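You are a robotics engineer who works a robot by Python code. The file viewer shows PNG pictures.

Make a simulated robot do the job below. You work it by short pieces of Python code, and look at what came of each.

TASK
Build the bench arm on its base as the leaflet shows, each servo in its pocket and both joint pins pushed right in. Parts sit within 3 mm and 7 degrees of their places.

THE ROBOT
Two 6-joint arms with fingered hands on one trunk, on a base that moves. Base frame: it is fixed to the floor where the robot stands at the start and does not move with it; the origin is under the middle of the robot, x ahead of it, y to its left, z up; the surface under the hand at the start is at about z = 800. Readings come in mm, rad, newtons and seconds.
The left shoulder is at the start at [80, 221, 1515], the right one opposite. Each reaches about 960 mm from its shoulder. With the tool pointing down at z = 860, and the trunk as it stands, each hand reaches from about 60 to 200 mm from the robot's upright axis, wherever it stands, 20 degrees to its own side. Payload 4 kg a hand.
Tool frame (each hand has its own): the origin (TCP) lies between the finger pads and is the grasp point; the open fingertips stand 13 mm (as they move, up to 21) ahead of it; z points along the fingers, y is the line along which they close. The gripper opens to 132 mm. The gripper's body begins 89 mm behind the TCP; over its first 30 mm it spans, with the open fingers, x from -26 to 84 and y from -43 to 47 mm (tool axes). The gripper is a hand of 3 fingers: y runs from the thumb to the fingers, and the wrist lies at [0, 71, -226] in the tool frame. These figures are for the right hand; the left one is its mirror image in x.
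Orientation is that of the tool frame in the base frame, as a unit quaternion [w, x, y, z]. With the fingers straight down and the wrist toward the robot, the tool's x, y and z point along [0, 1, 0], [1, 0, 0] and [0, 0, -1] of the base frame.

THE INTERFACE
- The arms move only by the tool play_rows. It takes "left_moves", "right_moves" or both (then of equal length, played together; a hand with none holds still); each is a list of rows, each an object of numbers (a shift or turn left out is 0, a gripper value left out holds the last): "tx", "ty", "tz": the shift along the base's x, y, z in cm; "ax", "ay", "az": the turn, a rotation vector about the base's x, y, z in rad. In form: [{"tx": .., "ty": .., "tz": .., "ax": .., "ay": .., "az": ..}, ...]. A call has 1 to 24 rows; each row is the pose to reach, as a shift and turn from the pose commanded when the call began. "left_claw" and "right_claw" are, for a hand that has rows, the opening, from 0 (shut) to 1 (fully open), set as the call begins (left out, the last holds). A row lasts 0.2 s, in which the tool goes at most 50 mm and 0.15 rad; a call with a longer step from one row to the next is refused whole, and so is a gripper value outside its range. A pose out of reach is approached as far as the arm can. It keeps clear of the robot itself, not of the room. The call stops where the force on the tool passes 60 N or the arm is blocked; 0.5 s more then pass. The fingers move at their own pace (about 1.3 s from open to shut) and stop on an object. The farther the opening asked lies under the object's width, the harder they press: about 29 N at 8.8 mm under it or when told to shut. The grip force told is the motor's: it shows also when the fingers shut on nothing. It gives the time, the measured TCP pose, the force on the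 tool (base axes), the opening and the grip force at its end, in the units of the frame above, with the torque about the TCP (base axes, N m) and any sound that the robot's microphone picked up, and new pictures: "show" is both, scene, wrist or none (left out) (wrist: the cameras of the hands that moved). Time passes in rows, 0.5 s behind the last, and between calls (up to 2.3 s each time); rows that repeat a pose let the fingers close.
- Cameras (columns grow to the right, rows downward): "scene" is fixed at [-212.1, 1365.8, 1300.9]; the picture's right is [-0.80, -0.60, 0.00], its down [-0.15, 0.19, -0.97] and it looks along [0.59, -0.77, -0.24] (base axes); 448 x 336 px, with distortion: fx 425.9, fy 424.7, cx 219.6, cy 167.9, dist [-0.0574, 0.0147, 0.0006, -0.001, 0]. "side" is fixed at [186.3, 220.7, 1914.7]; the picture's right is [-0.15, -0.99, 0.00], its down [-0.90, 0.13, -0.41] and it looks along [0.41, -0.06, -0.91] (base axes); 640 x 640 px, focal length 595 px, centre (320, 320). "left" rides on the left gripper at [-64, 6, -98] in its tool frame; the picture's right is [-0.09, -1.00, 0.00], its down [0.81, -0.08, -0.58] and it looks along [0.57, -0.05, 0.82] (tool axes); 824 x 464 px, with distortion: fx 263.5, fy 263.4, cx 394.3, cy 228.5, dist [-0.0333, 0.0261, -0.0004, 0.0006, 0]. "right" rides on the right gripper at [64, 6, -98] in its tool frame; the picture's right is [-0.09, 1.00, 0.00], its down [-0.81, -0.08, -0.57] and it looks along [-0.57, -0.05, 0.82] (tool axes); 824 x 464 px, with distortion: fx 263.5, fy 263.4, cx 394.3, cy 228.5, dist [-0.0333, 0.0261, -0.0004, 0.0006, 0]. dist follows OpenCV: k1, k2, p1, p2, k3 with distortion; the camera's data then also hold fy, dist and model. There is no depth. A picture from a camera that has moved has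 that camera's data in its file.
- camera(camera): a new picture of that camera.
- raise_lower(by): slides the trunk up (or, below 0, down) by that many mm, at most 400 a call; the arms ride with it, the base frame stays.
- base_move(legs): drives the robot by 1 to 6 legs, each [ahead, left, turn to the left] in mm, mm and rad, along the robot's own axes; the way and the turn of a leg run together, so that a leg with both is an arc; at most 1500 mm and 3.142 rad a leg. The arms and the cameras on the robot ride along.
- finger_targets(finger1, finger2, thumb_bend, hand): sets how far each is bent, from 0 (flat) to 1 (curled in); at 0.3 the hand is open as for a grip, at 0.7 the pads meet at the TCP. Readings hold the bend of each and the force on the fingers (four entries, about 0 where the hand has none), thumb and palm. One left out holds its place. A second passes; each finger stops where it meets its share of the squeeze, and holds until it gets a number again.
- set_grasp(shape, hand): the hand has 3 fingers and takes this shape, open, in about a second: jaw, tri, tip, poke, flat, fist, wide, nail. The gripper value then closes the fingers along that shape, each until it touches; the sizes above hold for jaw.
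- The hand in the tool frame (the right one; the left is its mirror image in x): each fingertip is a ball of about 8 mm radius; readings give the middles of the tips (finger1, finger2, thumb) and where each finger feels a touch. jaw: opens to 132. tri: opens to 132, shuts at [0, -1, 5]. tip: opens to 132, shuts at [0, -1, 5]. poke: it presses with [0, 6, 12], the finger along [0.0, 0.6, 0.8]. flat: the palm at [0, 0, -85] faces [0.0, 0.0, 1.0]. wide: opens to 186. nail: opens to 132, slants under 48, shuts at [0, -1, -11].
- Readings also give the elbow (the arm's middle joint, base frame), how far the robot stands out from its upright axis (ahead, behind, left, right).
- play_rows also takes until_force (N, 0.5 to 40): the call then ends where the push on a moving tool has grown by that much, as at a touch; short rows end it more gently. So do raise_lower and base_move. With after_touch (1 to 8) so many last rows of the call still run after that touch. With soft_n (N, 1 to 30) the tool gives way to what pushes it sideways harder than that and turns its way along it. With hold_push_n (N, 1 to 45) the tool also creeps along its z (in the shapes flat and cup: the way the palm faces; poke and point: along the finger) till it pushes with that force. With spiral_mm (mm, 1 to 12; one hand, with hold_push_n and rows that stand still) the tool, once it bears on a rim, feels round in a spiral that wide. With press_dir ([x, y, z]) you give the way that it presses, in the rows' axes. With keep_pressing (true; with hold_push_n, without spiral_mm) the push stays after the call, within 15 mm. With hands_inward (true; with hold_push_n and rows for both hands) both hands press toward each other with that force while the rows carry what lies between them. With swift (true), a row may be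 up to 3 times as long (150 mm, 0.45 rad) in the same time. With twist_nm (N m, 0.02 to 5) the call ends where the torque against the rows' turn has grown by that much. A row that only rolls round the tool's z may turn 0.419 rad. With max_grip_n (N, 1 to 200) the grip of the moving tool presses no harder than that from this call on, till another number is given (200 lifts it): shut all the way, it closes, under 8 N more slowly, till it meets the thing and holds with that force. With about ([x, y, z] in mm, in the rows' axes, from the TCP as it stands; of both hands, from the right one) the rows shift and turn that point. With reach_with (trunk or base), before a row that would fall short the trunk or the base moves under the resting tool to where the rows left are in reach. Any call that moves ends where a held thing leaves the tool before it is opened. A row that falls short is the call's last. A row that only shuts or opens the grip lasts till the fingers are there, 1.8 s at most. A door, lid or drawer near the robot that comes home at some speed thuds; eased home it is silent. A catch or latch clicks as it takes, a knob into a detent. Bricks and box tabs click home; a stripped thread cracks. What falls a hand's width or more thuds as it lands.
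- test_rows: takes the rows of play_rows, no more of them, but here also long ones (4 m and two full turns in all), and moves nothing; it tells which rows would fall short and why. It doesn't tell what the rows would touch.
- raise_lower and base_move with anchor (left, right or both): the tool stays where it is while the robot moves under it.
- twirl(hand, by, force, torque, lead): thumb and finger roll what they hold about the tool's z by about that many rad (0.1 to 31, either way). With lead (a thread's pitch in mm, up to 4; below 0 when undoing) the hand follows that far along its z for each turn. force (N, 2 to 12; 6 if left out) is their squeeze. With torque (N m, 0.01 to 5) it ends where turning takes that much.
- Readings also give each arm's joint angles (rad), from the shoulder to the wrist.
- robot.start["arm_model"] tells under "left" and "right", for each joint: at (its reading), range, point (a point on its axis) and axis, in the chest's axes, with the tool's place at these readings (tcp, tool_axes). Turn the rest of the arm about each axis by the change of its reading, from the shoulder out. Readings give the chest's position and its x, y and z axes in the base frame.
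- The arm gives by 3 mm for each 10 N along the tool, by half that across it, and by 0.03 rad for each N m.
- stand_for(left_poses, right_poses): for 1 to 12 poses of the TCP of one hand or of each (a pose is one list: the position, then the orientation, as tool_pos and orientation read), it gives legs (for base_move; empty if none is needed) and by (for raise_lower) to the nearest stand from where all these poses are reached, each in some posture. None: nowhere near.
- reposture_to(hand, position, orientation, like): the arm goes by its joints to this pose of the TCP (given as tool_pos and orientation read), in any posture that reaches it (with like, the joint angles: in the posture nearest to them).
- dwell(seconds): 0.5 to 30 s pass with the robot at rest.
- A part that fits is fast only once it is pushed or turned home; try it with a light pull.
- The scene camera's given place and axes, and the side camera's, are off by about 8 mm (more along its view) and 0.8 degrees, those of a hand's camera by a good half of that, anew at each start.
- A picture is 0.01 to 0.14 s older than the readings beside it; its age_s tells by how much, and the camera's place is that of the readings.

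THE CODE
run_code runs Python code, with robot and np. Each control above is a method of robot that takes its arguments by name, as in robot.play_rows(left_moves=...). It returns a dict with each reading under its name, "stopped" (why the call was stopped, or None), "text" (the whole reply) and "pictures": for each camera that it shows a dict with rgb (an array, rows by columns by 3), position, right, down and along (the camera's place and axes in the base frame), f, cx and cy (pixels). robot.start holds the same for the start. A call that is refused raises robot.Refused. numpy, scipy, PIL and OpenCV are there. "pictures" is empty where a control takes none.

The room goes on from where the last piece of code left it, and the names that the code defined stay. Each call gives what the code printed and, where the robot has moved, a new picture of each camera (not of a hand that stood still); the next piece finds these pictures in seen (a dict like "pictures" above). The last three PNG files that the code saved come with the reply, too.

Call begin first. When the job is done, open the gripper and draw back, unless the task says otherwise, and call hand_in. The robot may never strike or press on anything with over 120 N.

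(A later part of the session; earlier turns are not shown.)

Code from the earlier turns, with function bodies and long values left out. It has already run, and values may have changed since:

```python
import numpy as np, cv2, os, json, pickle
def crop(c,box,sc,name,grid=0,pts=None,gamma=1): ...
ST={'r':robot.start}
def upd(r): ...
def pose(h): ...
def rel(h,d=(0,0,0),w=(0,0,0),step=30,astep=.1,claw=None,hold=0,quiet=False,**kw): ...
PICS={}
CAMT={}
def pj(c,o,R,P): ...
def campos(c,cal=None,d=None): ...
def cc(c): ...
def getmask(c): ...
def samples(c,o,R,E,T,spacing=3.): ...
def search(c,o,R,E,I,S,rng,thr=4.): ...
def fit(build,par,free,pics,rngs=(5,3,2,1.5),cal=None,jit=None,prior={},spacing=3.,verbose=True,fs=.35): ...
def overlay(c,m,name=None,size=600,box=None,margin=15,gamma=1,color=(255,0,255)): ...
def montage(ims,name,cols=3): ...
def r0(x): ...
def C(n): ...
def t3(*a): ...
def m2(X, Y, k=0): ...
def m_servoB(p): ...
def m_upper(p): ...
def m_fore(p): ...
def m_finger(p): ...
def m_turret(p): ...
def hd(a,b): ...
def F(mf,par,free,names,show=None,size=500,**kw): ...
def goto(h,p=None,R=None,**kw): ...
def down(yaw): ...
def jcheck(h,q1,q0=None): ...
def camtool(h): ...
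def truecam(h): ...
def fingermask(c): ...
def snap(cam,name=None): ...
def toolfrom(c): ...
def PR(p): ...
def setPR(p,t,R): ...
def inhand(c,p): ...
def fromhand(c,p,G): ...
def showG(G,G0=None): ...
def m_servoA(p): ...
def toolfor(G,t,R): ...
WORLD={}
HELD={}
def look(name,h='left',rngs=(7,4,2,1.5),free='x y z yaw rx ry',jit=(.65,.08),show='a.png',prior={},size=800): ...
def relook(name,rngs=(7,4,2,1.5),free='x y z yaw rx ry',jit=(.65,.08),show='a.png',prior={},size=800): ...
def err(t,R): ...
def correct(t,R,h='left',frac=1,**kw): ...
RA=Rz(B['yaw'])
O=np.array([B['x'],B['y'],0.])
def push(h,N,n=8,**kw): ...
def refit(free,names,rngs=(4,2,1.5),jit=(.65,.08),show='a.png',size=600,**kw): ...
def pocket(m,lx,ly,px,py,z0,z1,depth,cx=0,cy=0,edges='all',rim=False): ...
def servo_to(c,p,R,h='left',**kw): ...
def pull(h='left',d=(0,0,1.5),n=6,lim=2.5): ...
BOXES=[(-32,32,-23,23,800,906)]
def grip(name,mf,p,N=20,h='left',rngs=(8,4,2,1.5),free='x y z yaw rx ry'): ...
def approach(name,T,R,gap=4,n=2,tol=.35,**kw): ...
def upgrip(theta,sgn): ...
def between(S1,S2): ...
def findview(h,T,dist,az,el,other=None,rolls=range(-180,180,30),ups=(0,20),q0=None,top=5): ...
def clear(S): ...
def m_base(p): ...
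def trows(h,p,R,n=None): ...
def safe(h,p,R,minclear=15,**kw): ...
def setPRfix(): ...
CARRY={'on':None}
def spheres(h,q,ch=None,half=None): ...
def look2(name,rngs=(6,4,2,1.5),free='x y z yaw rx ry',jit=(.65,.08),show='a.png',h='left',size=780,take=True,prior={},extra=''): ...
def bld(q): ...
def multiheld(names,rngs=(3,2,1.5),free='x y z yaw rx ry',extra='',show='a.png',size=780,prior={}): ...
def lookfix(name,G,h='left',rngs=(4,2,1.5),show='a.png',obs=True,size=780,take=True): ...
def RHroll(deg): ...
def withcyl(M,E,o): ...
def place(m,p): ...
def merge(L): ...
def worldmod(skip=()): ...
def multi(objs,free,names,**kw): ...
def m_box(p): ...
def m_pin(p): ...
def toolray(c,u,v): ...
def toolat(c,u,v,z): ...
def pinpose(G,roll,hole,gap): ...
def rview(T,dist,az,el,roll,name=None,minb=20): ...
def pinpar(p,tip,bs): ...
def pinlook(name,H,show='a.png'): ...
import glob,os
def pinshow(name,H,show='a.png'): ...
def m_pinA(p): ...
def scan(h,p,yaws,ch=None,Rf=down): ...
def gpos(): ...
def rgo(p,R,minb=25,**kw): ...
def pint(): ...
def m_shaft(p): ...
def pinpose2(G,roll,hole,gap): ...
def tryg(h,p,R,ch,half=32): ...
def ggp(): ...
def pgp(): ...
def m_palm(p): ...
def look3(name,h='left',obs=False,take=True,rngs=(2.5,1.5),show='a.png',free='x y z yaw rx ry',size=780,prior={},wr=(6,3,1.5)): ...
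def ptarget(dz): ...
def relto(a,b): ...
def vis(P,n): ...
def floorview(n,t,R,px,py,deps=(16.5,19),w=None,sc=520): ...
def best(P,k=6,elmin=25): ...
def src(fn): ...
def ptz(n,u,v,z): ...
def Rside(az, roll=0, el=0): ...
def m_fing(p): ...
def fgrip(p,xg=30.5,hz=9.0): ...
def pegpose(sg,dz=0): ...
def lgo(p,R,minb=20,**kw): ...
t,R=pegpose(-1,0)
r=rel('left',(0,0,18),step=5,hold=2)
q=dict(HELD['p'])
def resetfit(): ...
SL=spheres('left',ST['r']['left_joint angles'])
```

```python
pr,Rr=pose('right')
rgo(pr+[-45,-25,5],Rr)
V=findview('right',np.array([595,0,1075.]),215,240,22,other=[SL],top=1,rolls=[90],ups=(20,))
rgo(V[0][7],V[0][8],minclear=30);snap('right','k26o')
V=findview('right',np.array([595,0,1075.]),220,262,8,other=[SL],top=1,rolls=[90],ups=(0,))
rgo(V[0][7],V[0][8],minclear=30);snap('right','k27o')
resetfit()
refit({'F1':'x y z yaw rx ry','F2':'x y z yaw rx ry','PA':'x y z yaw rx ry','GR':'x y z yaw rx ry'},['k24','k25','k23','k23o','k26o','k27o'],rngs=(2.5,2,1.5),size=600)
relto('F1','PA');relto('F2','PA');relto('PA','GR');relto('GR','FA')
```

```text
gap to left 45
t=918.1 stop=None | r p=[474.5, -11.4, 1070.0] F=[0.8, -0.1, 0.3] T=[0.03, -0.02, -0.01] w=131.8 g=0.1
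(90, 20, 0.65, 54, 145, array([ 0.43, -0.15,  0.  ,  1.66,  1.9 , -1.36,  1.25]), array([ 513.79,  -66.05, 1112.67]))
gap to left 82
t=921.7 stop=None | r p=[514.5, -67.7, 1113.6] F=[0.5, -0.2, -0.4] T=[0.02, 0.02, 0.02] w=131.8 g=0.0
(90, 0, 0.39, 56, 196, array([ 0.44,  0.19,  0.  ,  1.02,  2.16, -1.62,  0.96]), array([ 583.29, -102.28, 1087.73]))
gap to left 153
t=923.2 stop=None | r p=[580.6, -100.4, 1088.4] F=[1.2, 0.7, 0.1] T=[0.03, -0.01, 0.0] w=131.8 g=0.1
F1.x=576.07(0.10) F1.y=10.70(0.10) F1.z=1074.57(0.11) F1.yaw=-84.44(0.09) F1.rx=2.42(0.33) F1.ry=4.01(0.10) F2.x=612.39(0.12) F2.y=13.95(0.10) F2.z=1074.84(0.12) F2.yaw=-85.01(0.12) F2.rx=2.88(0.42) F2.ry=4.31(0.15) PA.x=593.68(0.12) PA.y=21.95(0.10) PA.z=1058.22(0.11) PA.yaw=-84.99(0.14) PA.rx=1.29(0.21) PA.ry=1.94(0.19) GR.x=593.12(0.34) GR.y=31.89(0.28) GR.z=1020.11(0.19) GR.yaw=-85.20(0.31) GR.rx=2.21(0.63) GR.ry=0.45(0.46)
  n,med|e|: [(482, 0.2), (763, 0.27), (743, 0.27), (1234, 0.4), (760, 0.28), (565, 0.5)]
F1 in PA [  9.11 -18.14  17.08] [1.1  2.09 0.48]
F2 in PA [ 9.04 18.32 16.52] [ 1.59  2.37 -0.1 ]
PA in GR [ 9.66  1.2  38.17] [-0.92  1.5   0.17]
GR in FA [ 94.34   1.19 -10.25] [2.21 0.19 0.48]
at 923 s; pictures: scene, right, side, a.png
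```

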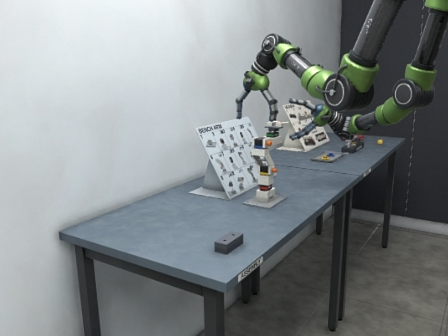

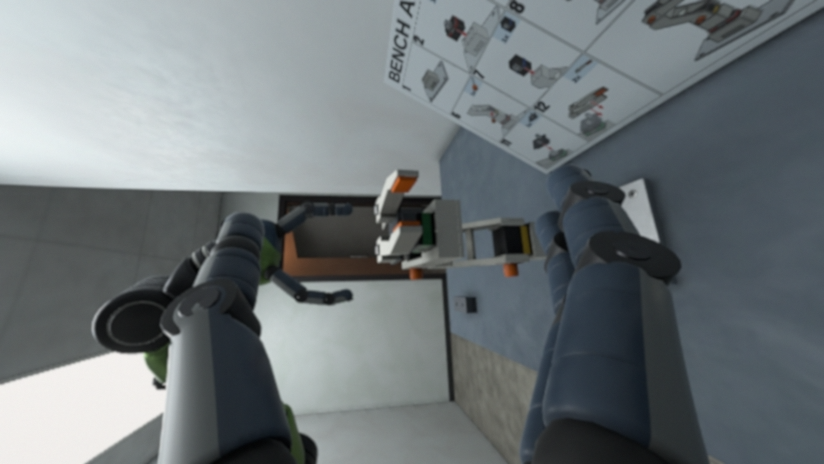

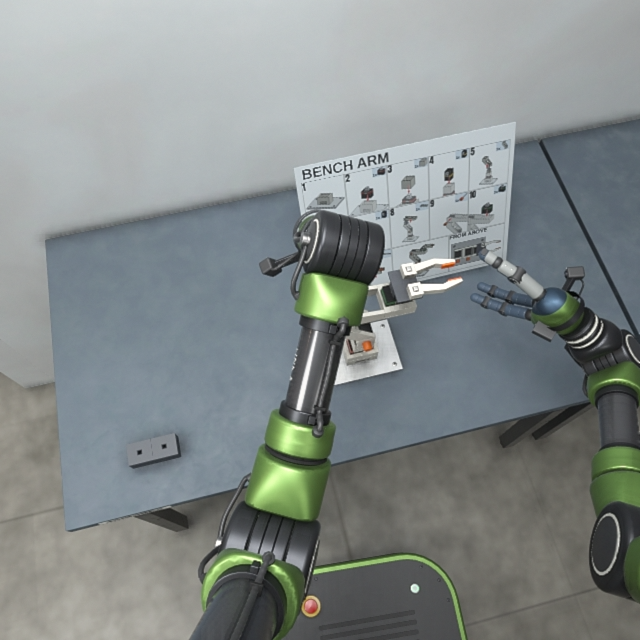

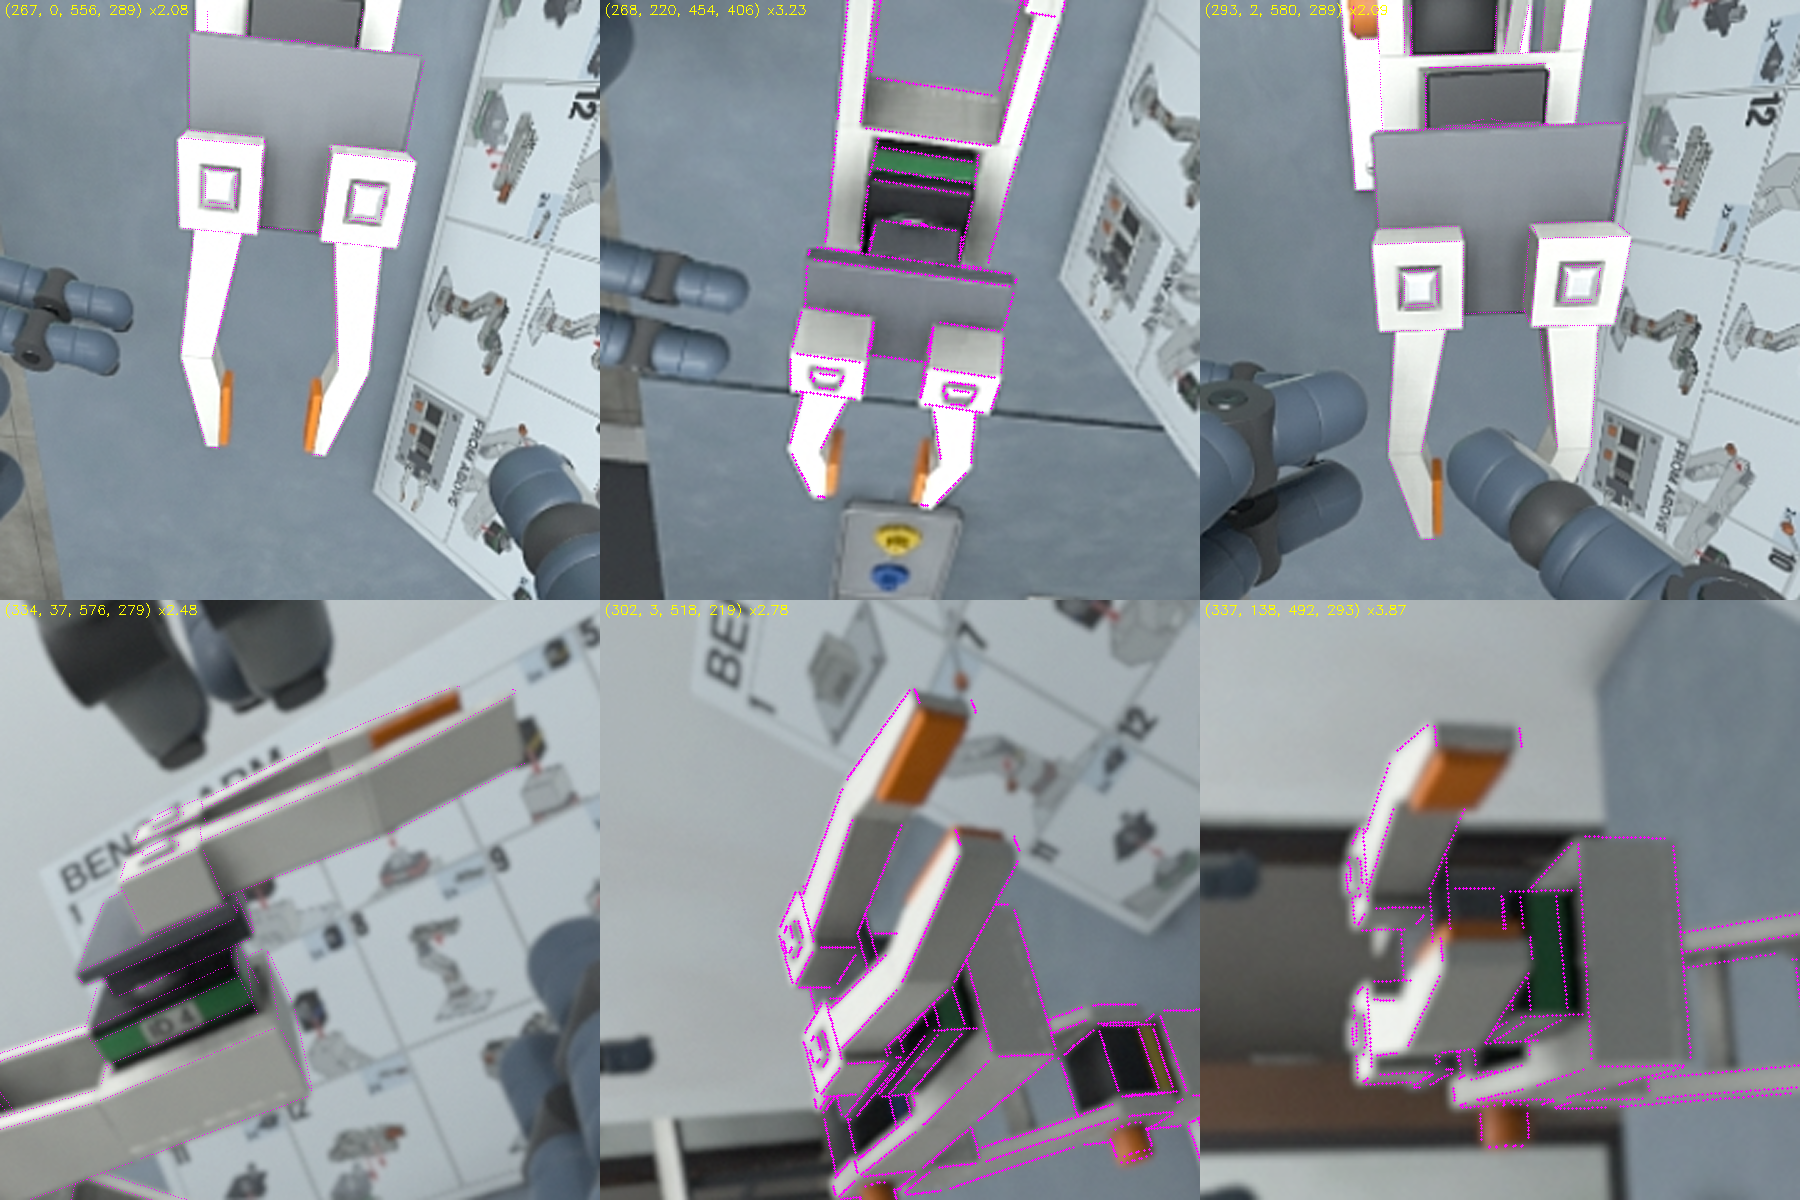

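```python
print(WORLD['PA1'][1],WORLD['PA2'][1],WORLD['UA'][1])
refit({'PA1':'x y z','PA2':'x y z','FA':'x y z yaw rx ry','UA':'x y z yaw rx ry'},['k25','k23','k23o','k26o','k27o'],rngs=(2.5,2,1.5),show=None)
relto('PA1','UA');relto('PA2','FA')
def zoomat(n,P,half=35,sc=8,g=.8):
    c=PICS[n];o,R=campos(c);u,v=pj(c,o,R,np.array([P]))[0];u,v=int(u),int(v)
    u=int(np.clip(u,half,824-half));v=int(np.clip(v,half,464-half))
    return crop(c,(u-half,v-half,u+half,v+half),sc,None,gamma=g)
P1=PR(WORLD['PA1'][1])[0];P2=PR(WORLD['PA2'][1])[0]
montage([zoomat('k27o',P1),zoomat('k27o',P2),zoomat('k25',P2),zoomat('k23',P1),zoomat('k26o',P1),zoomat('k26o',P2)],'a.png',cols=3)
```

```text
{'x': 562.2347581732078, 'y': 78.8546015874363, 'z': 925.215993674636, 'yaw': -85.16216853295545, 'rx': 89.98998883089736, 'ry': 0.4594315448225656, 'rh': 7.823005274983295, 'rs': 2.928002183360814, 'H': 14.5, 'ch': 0.7, 'L': 54.2, 'tip': 1.0} {'x': 558.0817763177982, 'y': 124.08160083924054, 'z': 1031.4426485030656, 'yaw': -85.41651323793866, 'rx': 90.17249186051633, 'ry': -0.38848943934817887, 'rh': 7.86342716154491, 'rs': 2.8734164459624125, 'H': 14.63951687737573, 'ch': 0.7, 'L': 54.2, 'tip': 1.0} {'x': 588.0202933411358, 'y': 81.04409907473458, 'z': 925.2712894078834, 'yaw': -85.05896929099082, 'rx': 0.22329959923954518, 'cw': 31.991366986059788, 'bw': 37.99850684642897, 'ox': -44.52071935543656, 'W': 53.0, 'z0': -14.908500165914594, 'z1': 15.029332552596001, 'z2': 62.10928423546448, 'z3': 86.00467650887802, 't': 6.5, 'sw': 16.003985607865143, 'gap': 35.03946167899796, 'zs': 8.150342206196829, 'rh': 3.214944866562765, 'px': 30.0, 'py': 34.0, 'dep': 18.0, 'ry': -0.10703035468841542}
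PA1.x=560.95(0.24) PA1.y=78.88(0.27) PA1.z=925.50(0.41) PA2.x=558.89(0.26) PA2.y=123.65(0.26) PA2.z=1031.10(0.19) FA.x=584.67(0.11) FA.y=125.97(0.07) FA.z=1031.25(0.14) FA.yaw=-85.52(0.09) FA.rx=-0.29(0.17) FA.ry=0.81(0.11) UA.x=587.59(0.19) UA.y=80.77(0.31) UA.z=925.34(0.24) UA.yaw=-85.03(0.26) UA.rx=-0.68(0.24) UA.ry=-0.34(0.22)
  n,med|e|: [(760, 0.26), (740, 0.26), (1236, 0.39), (763, 0.25), (565, 0.44)]
PA1 in UA [ -0.42 -26.7   -0.14] [90.67  0.52 -0.73]
PA2 in FA [  0.3  -25.88  -0.28] [90.46 -0.86  1.02]
at 923 s; pictures: a.png
```

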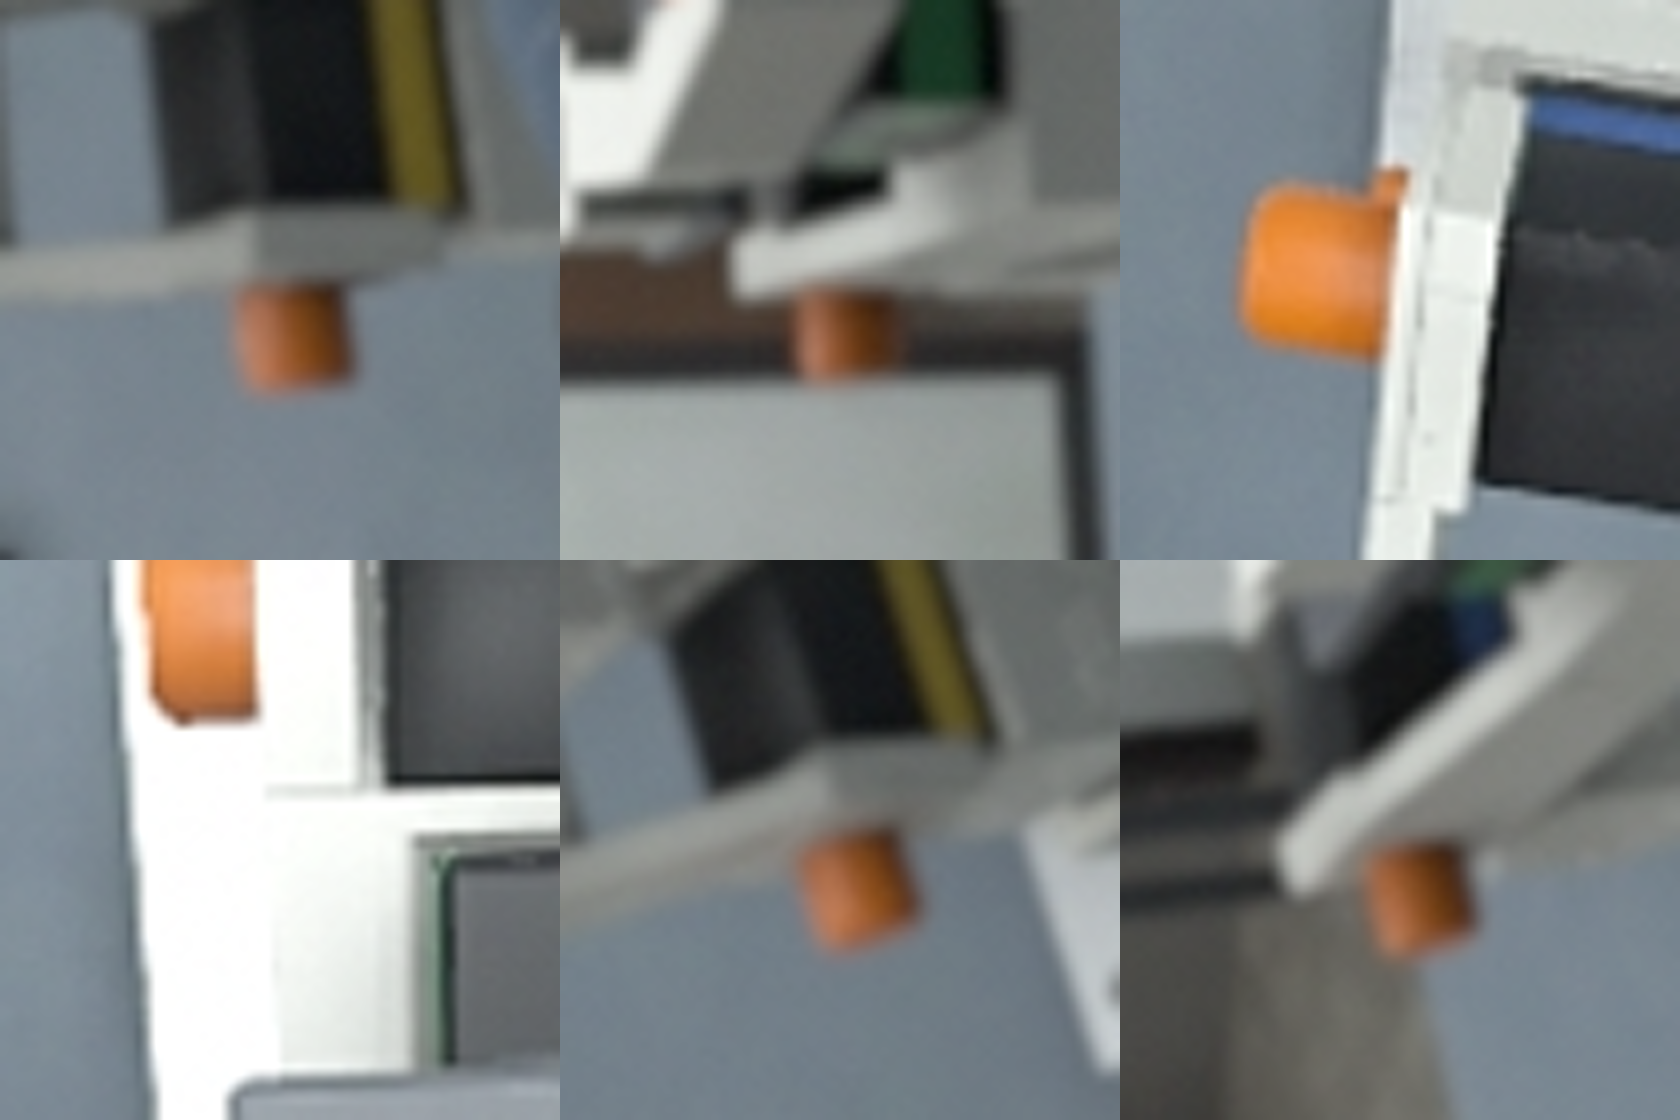

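```python
pr,Rr=pose('right')
rgo(pr+[-40,-60,10],Rr)
SR=spheres('right',ST['r']['right_joint angles'])
T1=O+RA@np.array([0,-28,925.3]);T2=O+RA@np.array([-45,-28,1031.2])
for T,d,el in((T2,135,55),(T2,150,35),(T1,200,35),(T1,210,20)):
    print(T,d,el);V=findview('left',T,d,95.5,el,other=[SR],top=3,rolls=range(-180,180,30))
print(ST['r']['left_joint angles'])
```

```text
gap to left 201
t=924.3 stop=None | r p=[541.3, -159.8, 1095.0] F=[0.8, 0.0, 0.1] T=[0.01, 0.01, -0.01] w=131.8 g=0.2
[ 556.24  122.97 1031.2 ] 135 55
(-90, 20, 0.71, 38, 221, array([-0.07,  0.02,  0.  ,  1.66,  1.28, -1.29,  1.48]), array([ 519.27,  132.01, 1051.39]))
(-60, 20, 0.31, 35, 250, array([ 0.02,  0.14,  0.  ,  1.46,  1.31, -1.69,  0.98]), array([ 521.98,  147.2 , 1040.99]))
(120, 0, 0.25, 24, 225, array([-0.32,  0.62,  0.  ,  1.02, -0.21, -1.76, -2.03]), array([ 551.94,  135.71, 1044.19]))
[ 556.24  122.97 1031.2 ] 150 35
(-120, 20, 0.9, 47, 240, array([-0.01, -0.05,  0.  ,  1.66,  1.5 , -1.  ,  1.83]), array([ 523.92,  140.73, 1069.06]))
(-90, 20, 0.6, 41, 245, array([ 0.07,  0.02,  0.  ,  1.46,  1.68, -1.41,  1.23]), array([ 517.5 ,  150.36, 1054.49]))
(-150, 20, 0.33, 47, 255, array([-0.1 , -0.02,  0.  ,  1.77,  0.98, -0.8 ,  2.67]), array([ 538.19,  134.8 , 1079.45]))
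[560.11  78.13 925.3 ] 200 35
(-60, 20, 0.21, 48, 271, array([ 0.11,  0.32,  0.  ,  0.73,  1.54, -1.8 ,  0.39]), array([520.59, 157.05, 962.41]))
(-90, 20, 0.57, 18, 254, array([ 0.06,  0.1 ,  0.  ,  1.13,  1.72, -1.43,  0.98]), array([517.45, 146.3 , 977.27]))
(150, 20, 0.63, 10, 252, array([-0.15,  0.24,  0.  ,  1.39,  0.27, -1.04, -2.37]), array([ 573.84,  134.93, 1001.15]))
[560.11  78.13 925.3 ] 210 20
(150, 0, 0.37, 39, 295, array([-0.09,  0.29,  0.  ,  1.21,  0.38, -1.06, -2.63]), array([550.58, 166.66, 953.06]))
(-90, 20, 0.29, 21, 288, array([ 0.14,  0.3 ,  0.  ,  0.57,  1.91, -1.71,  0.69]), array([515.5, 166.6, 960.3]))
(120, 0, 0.53, 19, 286, array([-0.05,  0.55,  0.  ,  0.73,  0.39, -1.27, -2.39]), array([548.57, 166.09, 954.08]))
[-0.407, 0.354, 0.0, 1.702, -0.368, -1.447, -2.625]
at 924 s; pictures: scene, right, side
```

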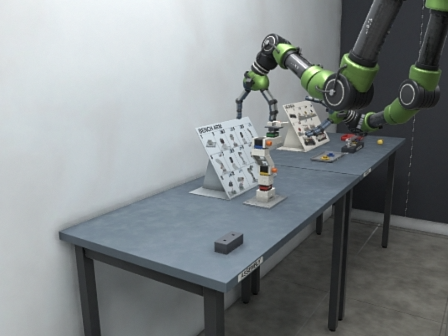

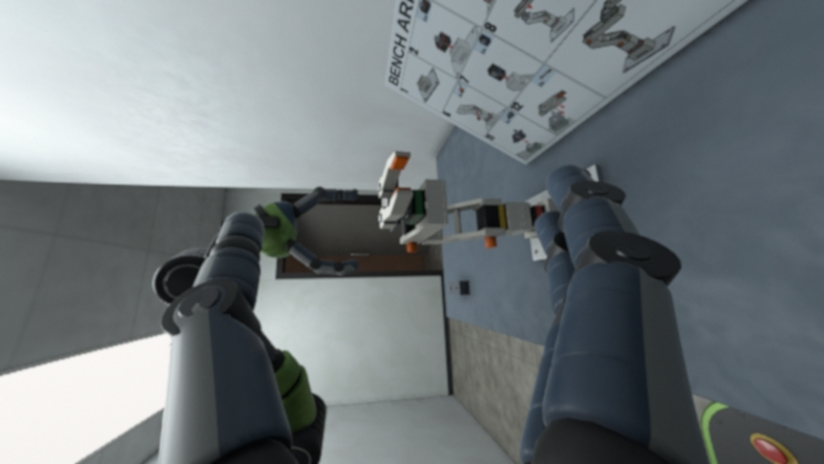

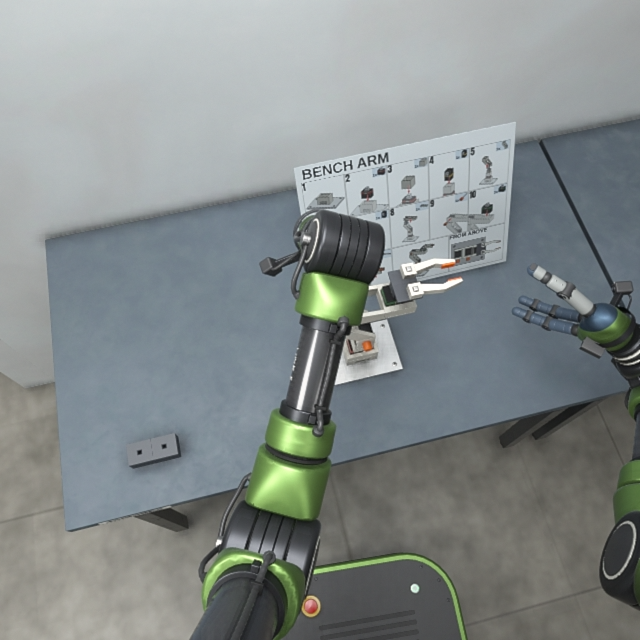

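```python
Rd=down(185);co=Rd@CAMT['left'][0];print(RA.T@co)
def camat(X,Y,z): return O+RA@np.array([X,Y,z])-co
lgo(camat(-125,-27.5,1185),Rd,step=15,hold=3,claw=1,minclear=25);snap('left','k28')
lgo(camat(-215,-27.5,1185),Rd,step=20,minclear=25)
lgo(camat(-200,-27.5,1010),Rd,step=20,hold=3,minclear=25);snap('left','k29')
refit({'PA1':'x y z','PA2':'x y z','FA':'x y z yaw rx ry','UA':'x y z yaw rx ry'},['k28','k29','k25','k23o','k26o','k27o'],rngs=(2.5,2,1.5),show=None)
relto('PA1','UA');relto('PA2','FA')
montage([zoomat('k28',P2,45,9),zoomat('k29',P1,45,9)],'a.png',cols=2)
```

```text
[-63.47  -7.18  97.94]
gap to right 230
t=925.8 stop=None | l p=[562.4, 141.0, 1085.9] F=[0.1, 0.4, -0.1] T=[0.0, 0.0, 0.01] w=132.0 g=0.1
gap to right 237
t=927.6 stop=None | l p=[554.7, 232.1, 1088.3] F=[-0.7, -0.2, -0.4] T=[-0.03, 0.02, 0.0] w=132.0 g=0.0
gap to right 289
t=930.0 stop=None | l p=[555.6, 213.9, 914.3] F=[0.7, 0.5, -0.6] T=[-0.01, 0.0, 0.0] w=132.0 g=0.0
PA1.x=561.59(0.20) PA1.y=79.16(0.20) PA1.z=925.16(0.16) PA2.x=559.08(0.30) PA2.y=123.84(0.15) PA2.z=1031.00(0.16) FA.x=584.68(0.08) FA.y=126.10(0.10) FA.z=1031.22(0.12) FA.yaw=-85.46(0.06) FA.rx=-0.24(0.14) FA.ry=0.79(0.09) UA.x=587.96(0.10) UA.y=80.70(0.21) UA.z=925.53(0.20) UA.yaw=-85.47(0.16) UA.rx=-0.01(0.13) UA.ry=-0.46(0.14)
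  n,med|e|: [(953, 0.23), (672, 0.27), (753, 0.25), (1238, 0.4), (759, 0.25), (563, 0.46)]
PA1 in UA [ -0.55 -26.41  -0.37] [90.    0.97 -0.48]
PA2 in FA [  0.23 -25.7   -0.33] [90.41 -0.89  0.95]
at 930 s; pictures: scene, left, side, a.png
```

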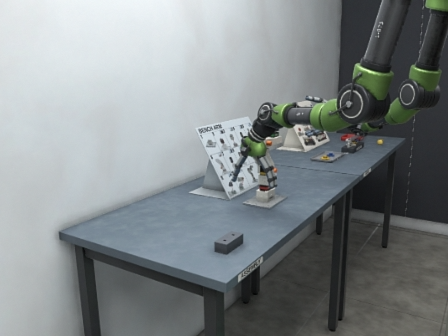

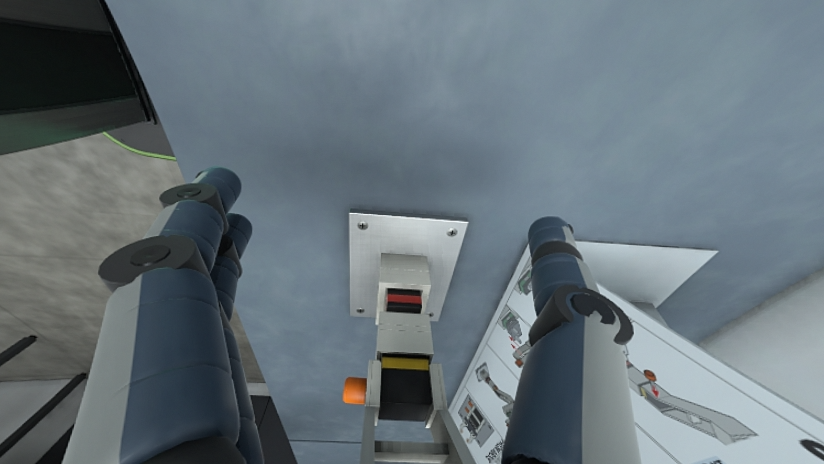

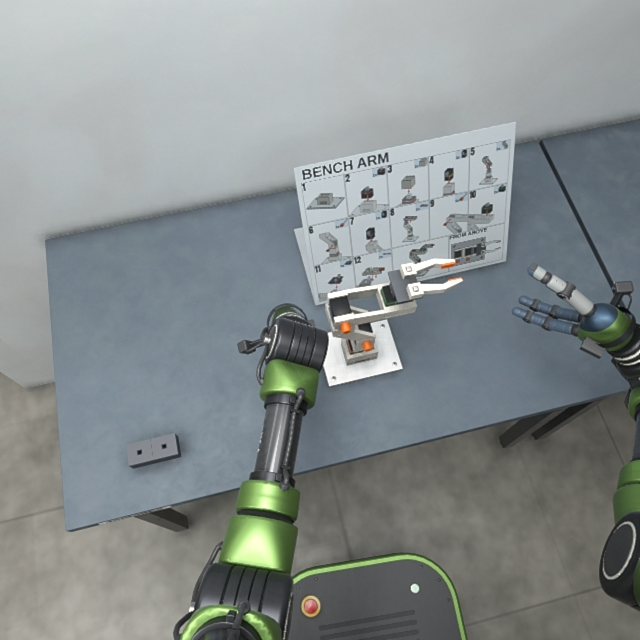

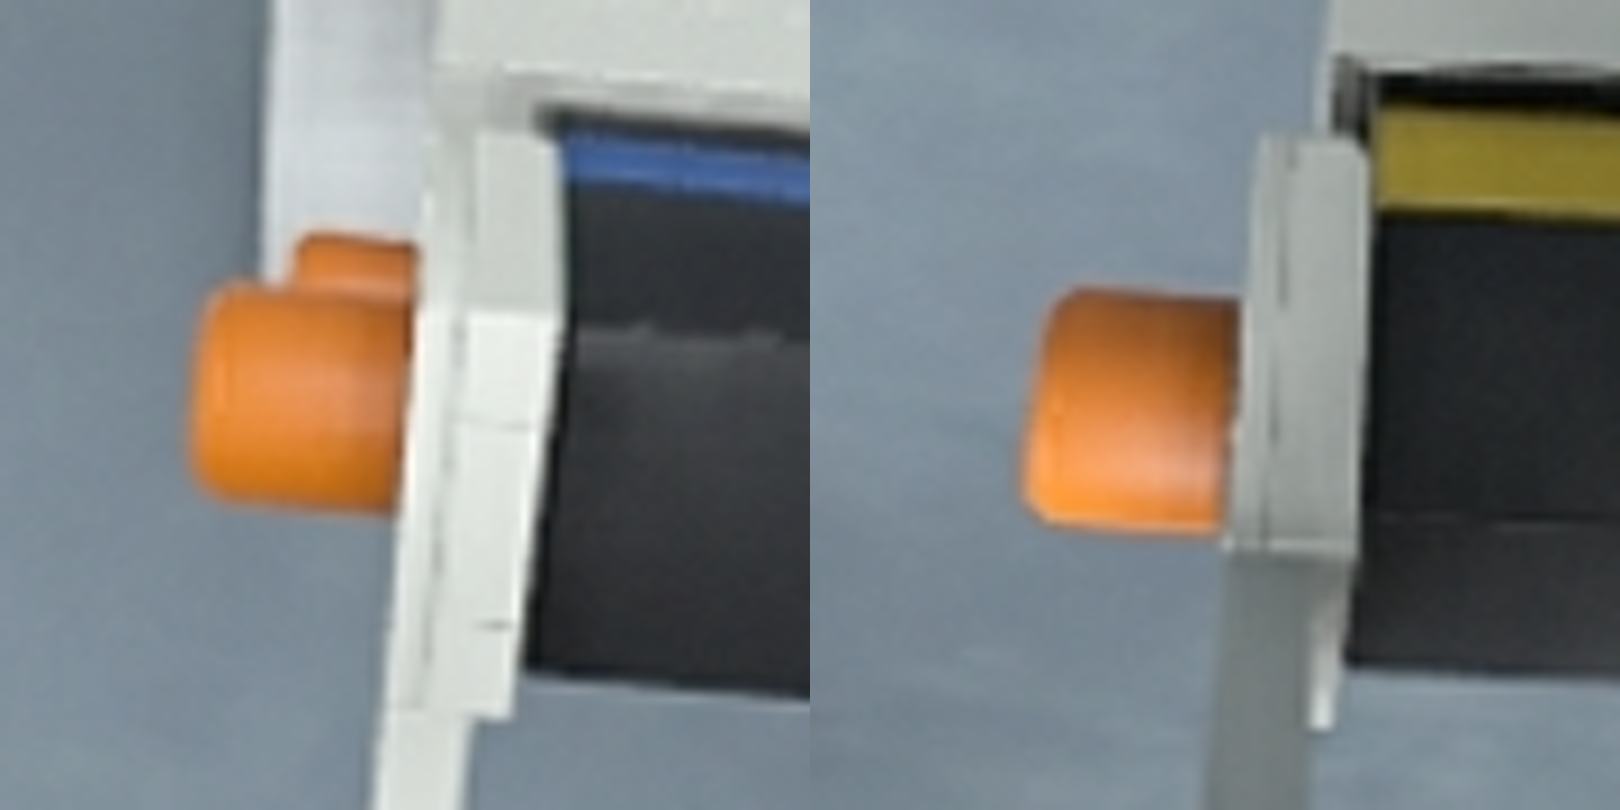

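```python
lgo(camat(-260,-27.5,1060),Rd,step=20,minclear=25)
lgo(camat(-260,-20,1250),Rd,step=25,minclear=25,hold=2)
snap('left','k30')
r=upd(robot.dwell(seconds=30));print(r.get('heard'))
snap('left','k31')
d=np.abs(PICS['k30']['rgb'].astype(int)-PICS['k31']['rgb'].astype(int)).mean(2)
print(d.mean(),np.percentile(cv2.GaussianBlur(d,(5,5),1.2),[99,99.9,100]))
SL=spheres('left',ST['r']['left_joint angles'])
V=findview('right',np.array([590,40,985.]),300,195,12,other=[SL],top=3,rolls=range(0,91,15))
```

```text
gap to right 292
t=931.4 stop=None | l p=[551.3, 276.3, 960.2] F=[-0.4, 0.8, 0.0] T=[-0.03, 0.02, 0.02] w=132.0 g=0.0
gap to right 327
t=933.6 stop=None | l p=[559.5, 271.8, 1152.1] F=[0.3, 0.4, -0.5] T=[0.01, 0.03, 0.0] w=132.0 g=0.1
None
3.7631908408659753 [ 7.93 15.74 34.85]
(0, 20, 0.74, 146, 251, array([ 0.23, -0.41,  0.  ,  1.39,  1.77, -1.25, -0.73]), array([403.63, -11.71, 987.97]))
(15, 20, 0.74, 150, 231, array([ 0.08, -0.41,  0.  ,  1.33,  2.07, -1.2 , -0.69]), array([401.28,  -2.28, 988.78]))
(0, 0, 0.59, 124, 219, array([ 0.15, -0.27,  0.  ,  1.15,  2.04, -1.41, -1.12]), array([ 417.42,   -8.01, 1025.77]))
at 964 s; pictures: scene, left, side
```

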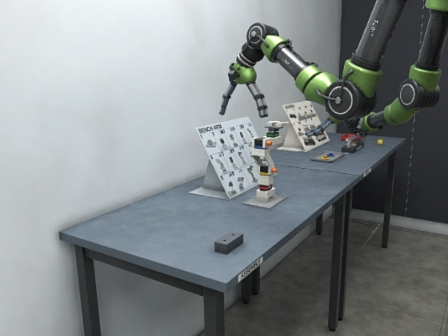

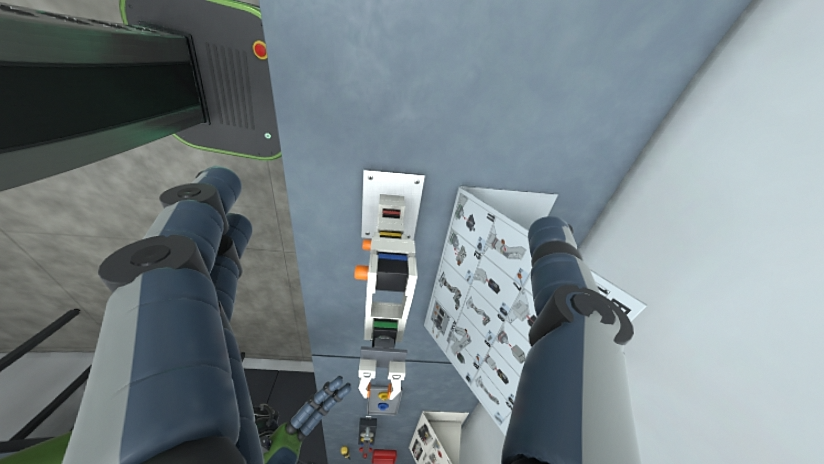

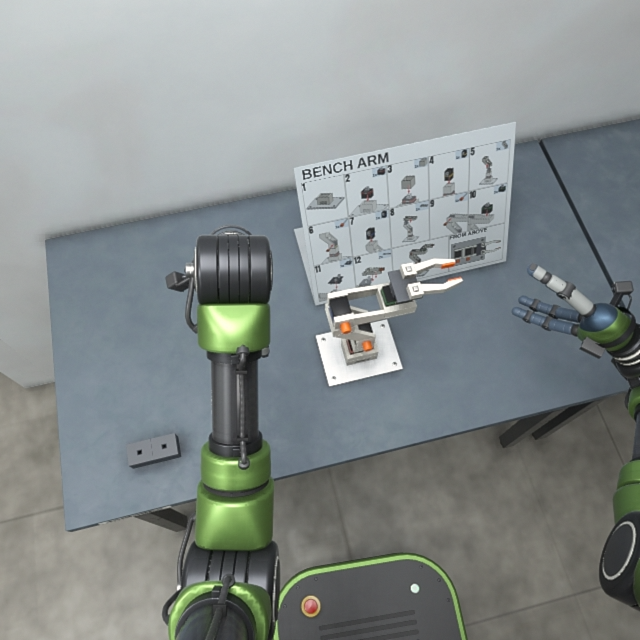

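```python
pr,Rr=pose('right')
rgo(np.array([440,-150,1080.]),Rr,minclear=40)
V=findview('right',np.array([590,40,985.]),270,195,12,other=[SL],top=1,rolls=[0],ups=(0,))
rgo(V[0][7],V[0][8],minclear=40);snap('right','k32o')
fr={n:'x y z yaw rx ry' for n in('RE','TU','YE','UA','BL','FA','GR','PA','F1','F2')};fr['PA1']='x y z';fr['PA2']='x y z'
for n in fr:
    WORLD[n][1].setdefault('rx',0);WORLD[n][1].setdefault('ry',0)
refit(fr,['k32o','k31','k29','k28','k25','k24','k23o','k26o','k27o'],rngs=(2,1.5),show=None,verbose=False)
for a,b in(('RE','B'),('TU','RE'),('YE','TU'),('UA','YE'),('PA1','UA'),('BL','UA'),('FA','BL'),('PA2','FA'),('GR','FA'),('PA','GR'),('F1','PA'),('F2','PA')): relto(a,b)
print()
for a in fr: relto(a,'B')
c=PICS['k32o']
montage([overlay(c,worldmod(),box=(200,0,664,464),size=900,gamma=.8),crop(c,(200,0,664,464),900/464,None,gamma=.8)],'a.png',cols=2)
```

```text
gap to left 294
t=965.4 stop=None | r p=[442.1, -151.2, 1081.4] F=[0.1, 0.4, -0.5] T=[0.04, -0.03, -0.01] w=131.8 g=0.0
(0, 0, 0.63, 100, 209, array([ 0.09, -0.19,  0.  ,  1.06,  2.08, -1.38, -1.15]), array([ 445.77,   -0.42, 1019.53]))
gap to left 209
t=969.6 stop=None | r p=[445.3, -0.9, 1019.5] F=[0.6, 0.6, 0.5] T=[0.02, -0.01, 0.01] w=131.8 g=0.1
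RE in B [ 0.1   0.19 23.24] [ 0.51 -0.11 -0.46]
TU in RE [-0.21  0.24 38.46] [-1.14  1.91  0.88]
YE in TU [-0.65  0.16 18.17] [ 0.98 -2.01  0.98]
UA in YE [-0.08 -0.2  37.41] [-0.66  0.22 -1.55]
PA1 in UA [ -0.54 -26.3   -0.47] [90.26  0.37 -0.32]
BL in UA [-44.46   0.51  68.08] [ 0.85 -0.05  0.14]
FA in BL [ 0.01  0.27 37.65] [-0.65  0.69 -0.48]
PA2 in FA [ -0.08 -26.12   0.25] [90.24 -0.74  0.92]
GR in FA [ 95.05   0.37 -10.13] [ 0.75 -0.48  0.65]
PA in GR [ 9.08  0.42 38.66] [ 0.24  1.43 -0.2 ]
F1 in PA [  8.97 -17.96  16.84] [1.74 2.41 0.53]
F2 in PA [ 8.87 18.61 16.65] [ 2.92  2.7  -0.07]

RE in B [ 0.1   0.19 23.24] [ 0.51 -0.11 -0.46]
TU in B [-0.18  0.09 61.7 ] [-0.62  1.81  0.43]
YE in B [-0.27  0.45 79.88] [ 0.39 -0.2   1.41]
UA in B [ -0.47  -0.01 117.29] [-0.27  0.02 -0.14]
BL in B [-44.91   0.92 185.38] [ 0.59 -0.03  0.  ]
FA in B [-44.92   0.8  223.04] [-0.06  0.66 -0.47]
GR in B [ 50.01   0.38 211.81] [0.69 0.18 0.18]
PA in B [ 59.21   0.36 250.44] [ 0.92  1.61 -0.01]
F1 in B [ 68.64 -17.86 266.73] [2.67 4.02 0.51]
F2 in B [ 68.55  18.7  267.13] [ 3.85  4.31 -0.11]
PA1 in B [ -1.07 -26.31 116.94] [89.99  0.28 -0.44]
PA2 in B [-45.22 -25.32 223.32] [90.17 -0.59  0.02]
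at 970 s; pictures: scene, right, side, a.png
```

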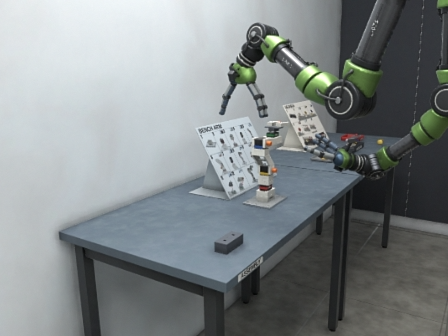

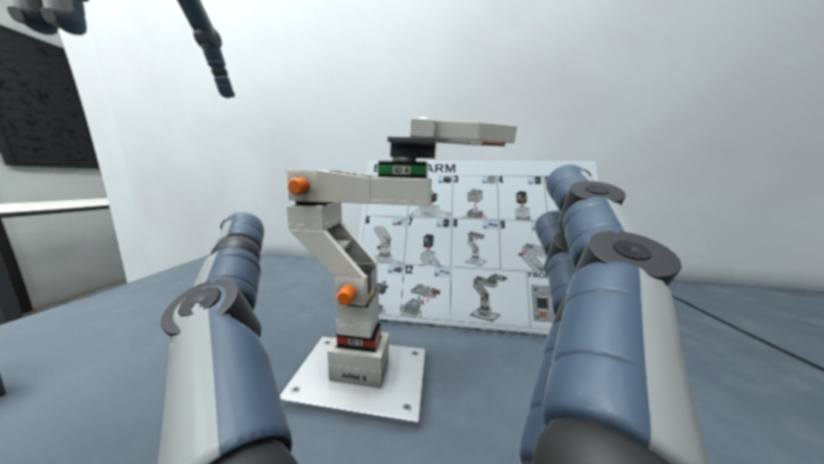

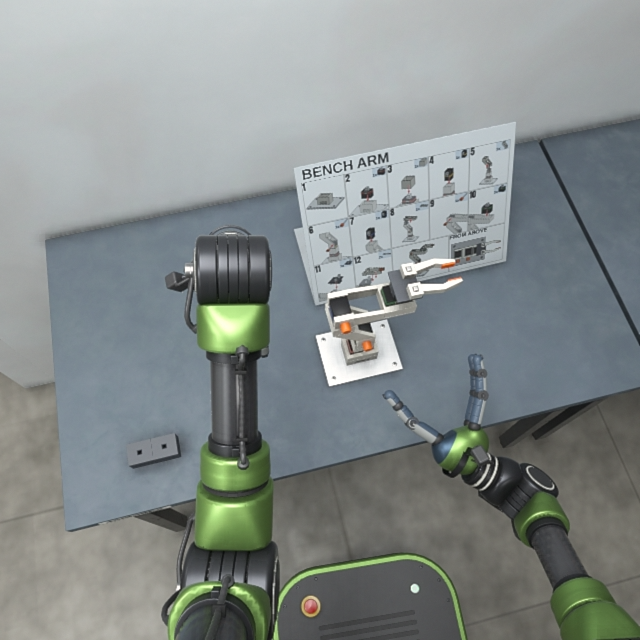

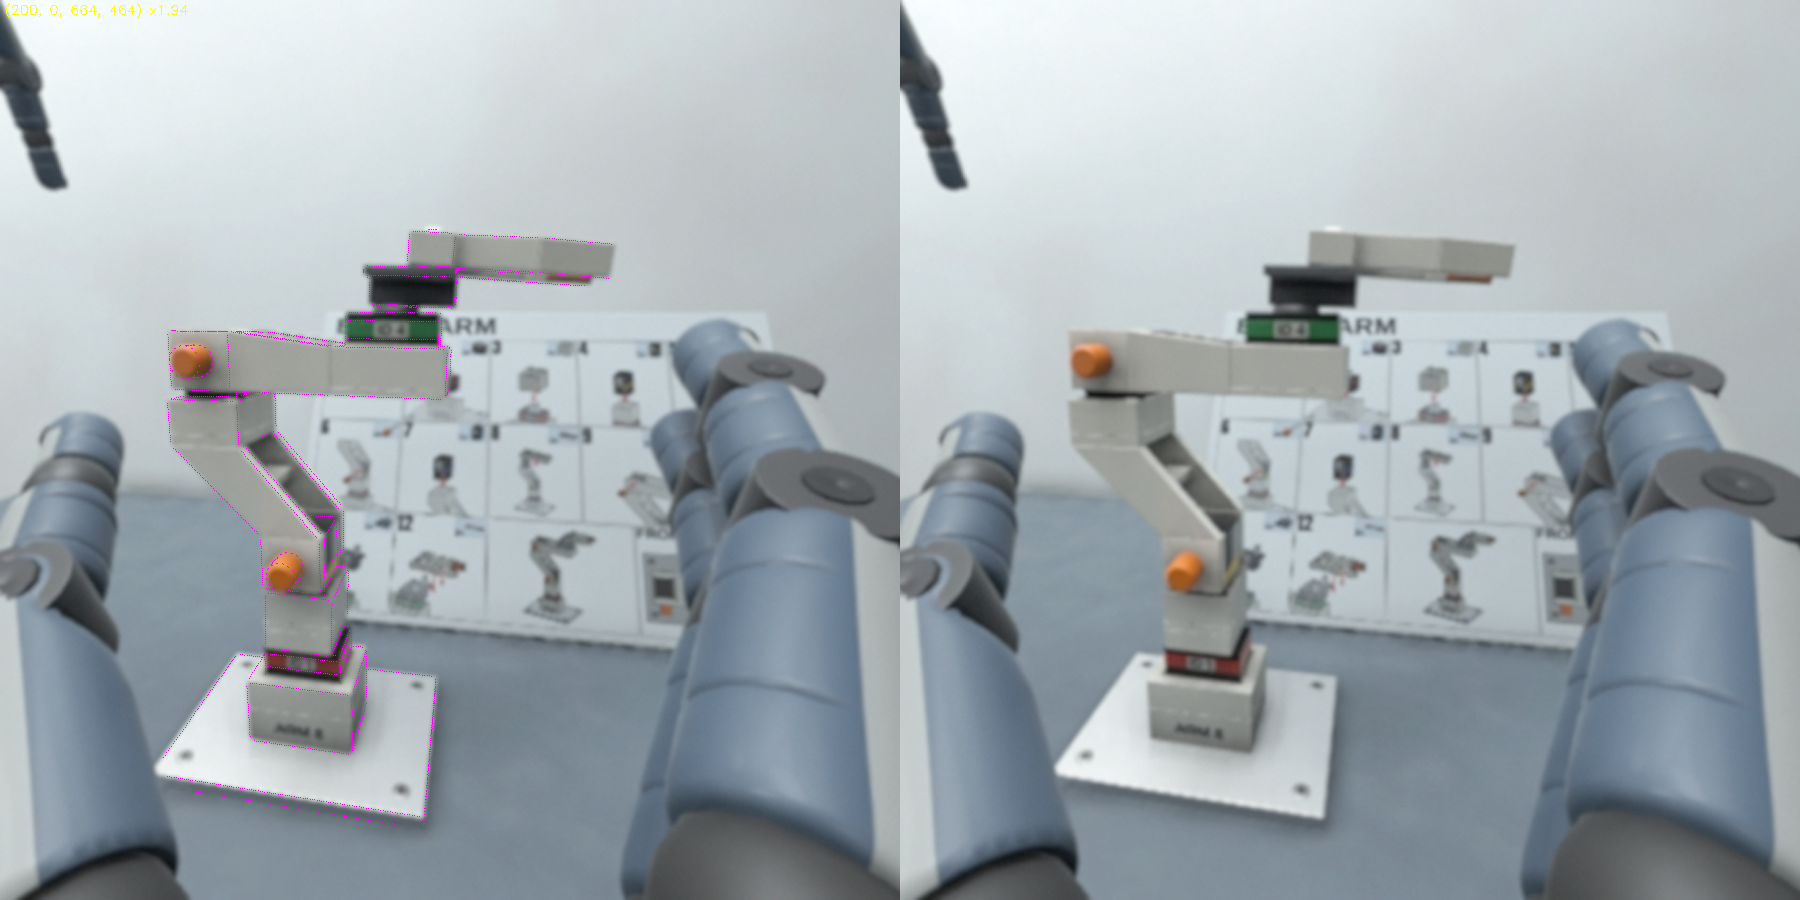

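```python
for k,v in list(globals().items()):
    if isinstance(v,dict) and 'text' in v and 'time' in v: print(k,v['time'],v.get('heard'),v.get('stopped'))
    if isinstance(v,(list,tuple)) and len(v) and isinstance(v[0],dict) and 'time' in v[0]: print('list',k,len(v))
print([f for f in os.listdir('.')])
def tt(n):
    c=PICS[n]; return {k:c[k] for k in c if k in('time','age_s')}
montage([crop(PICS[n],(250,60,560,370),1.9,None,gamma=.8) for n in('y4','y5','y6','b50','b51','b6')],'a.png',cols=3)
for n in('y4','y5','y6','b4','b50','b51','b6','b7','g8','g9','g10','g11','g12p','g12'): print(n,PICS[n].get('tp'),PICS[n].get('tips'))
```

```text
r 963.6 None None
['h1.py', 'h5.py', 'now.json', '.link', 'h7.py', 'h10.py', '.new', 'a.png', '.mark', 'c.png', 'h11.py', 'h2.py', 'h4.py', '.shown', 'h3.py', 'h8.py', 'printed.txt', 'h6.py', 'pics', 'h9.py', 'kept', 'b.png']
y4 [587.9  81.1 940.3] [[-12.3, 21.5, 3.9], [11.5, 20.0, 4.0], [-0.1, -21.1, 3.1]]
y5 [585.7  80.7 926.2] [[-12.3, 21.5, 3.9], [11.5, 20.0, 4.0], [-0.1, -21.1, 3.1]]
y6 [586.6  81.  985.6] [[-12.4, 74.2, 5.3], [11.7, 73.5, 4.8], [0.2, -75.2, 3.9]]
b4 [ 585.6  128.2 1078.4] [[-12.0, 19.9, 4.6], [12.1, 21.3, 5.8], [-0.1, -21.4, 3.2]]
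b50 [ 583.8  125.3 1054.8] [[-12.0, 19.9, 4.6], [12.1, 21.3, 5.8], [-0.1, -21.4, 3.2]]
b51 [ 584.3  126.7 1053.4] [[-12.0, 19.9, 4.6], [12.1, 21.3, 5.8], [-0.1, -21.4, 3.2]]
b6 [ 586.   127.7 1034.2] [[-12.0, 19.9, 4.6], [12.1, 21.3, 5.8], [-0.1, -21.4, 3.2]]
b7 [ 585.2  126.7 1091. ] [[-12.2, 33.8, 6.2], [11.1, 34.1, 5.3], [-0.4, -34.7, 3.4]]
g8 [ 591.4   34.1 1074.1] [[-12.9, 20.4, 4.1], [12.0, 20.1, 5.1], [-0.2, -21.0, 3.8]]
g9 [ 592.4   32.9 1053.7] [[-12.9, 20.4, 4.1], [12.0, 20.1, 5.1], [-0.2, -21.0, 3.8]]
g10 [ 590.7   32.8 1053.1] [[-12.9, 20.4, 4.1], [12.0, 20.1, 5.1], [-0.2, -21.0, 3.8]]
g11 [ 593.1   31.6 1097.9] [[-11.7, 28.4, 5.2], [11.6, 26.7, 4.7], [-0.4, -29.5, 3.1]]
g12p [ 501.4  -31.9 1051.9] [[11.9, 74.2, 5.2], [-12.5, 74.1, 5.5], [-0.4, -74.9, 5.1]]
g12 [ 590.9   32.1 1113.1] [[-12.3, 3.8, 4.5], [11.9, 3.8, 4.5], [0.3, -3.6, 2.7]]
at 970 s; pictures: a.png
```

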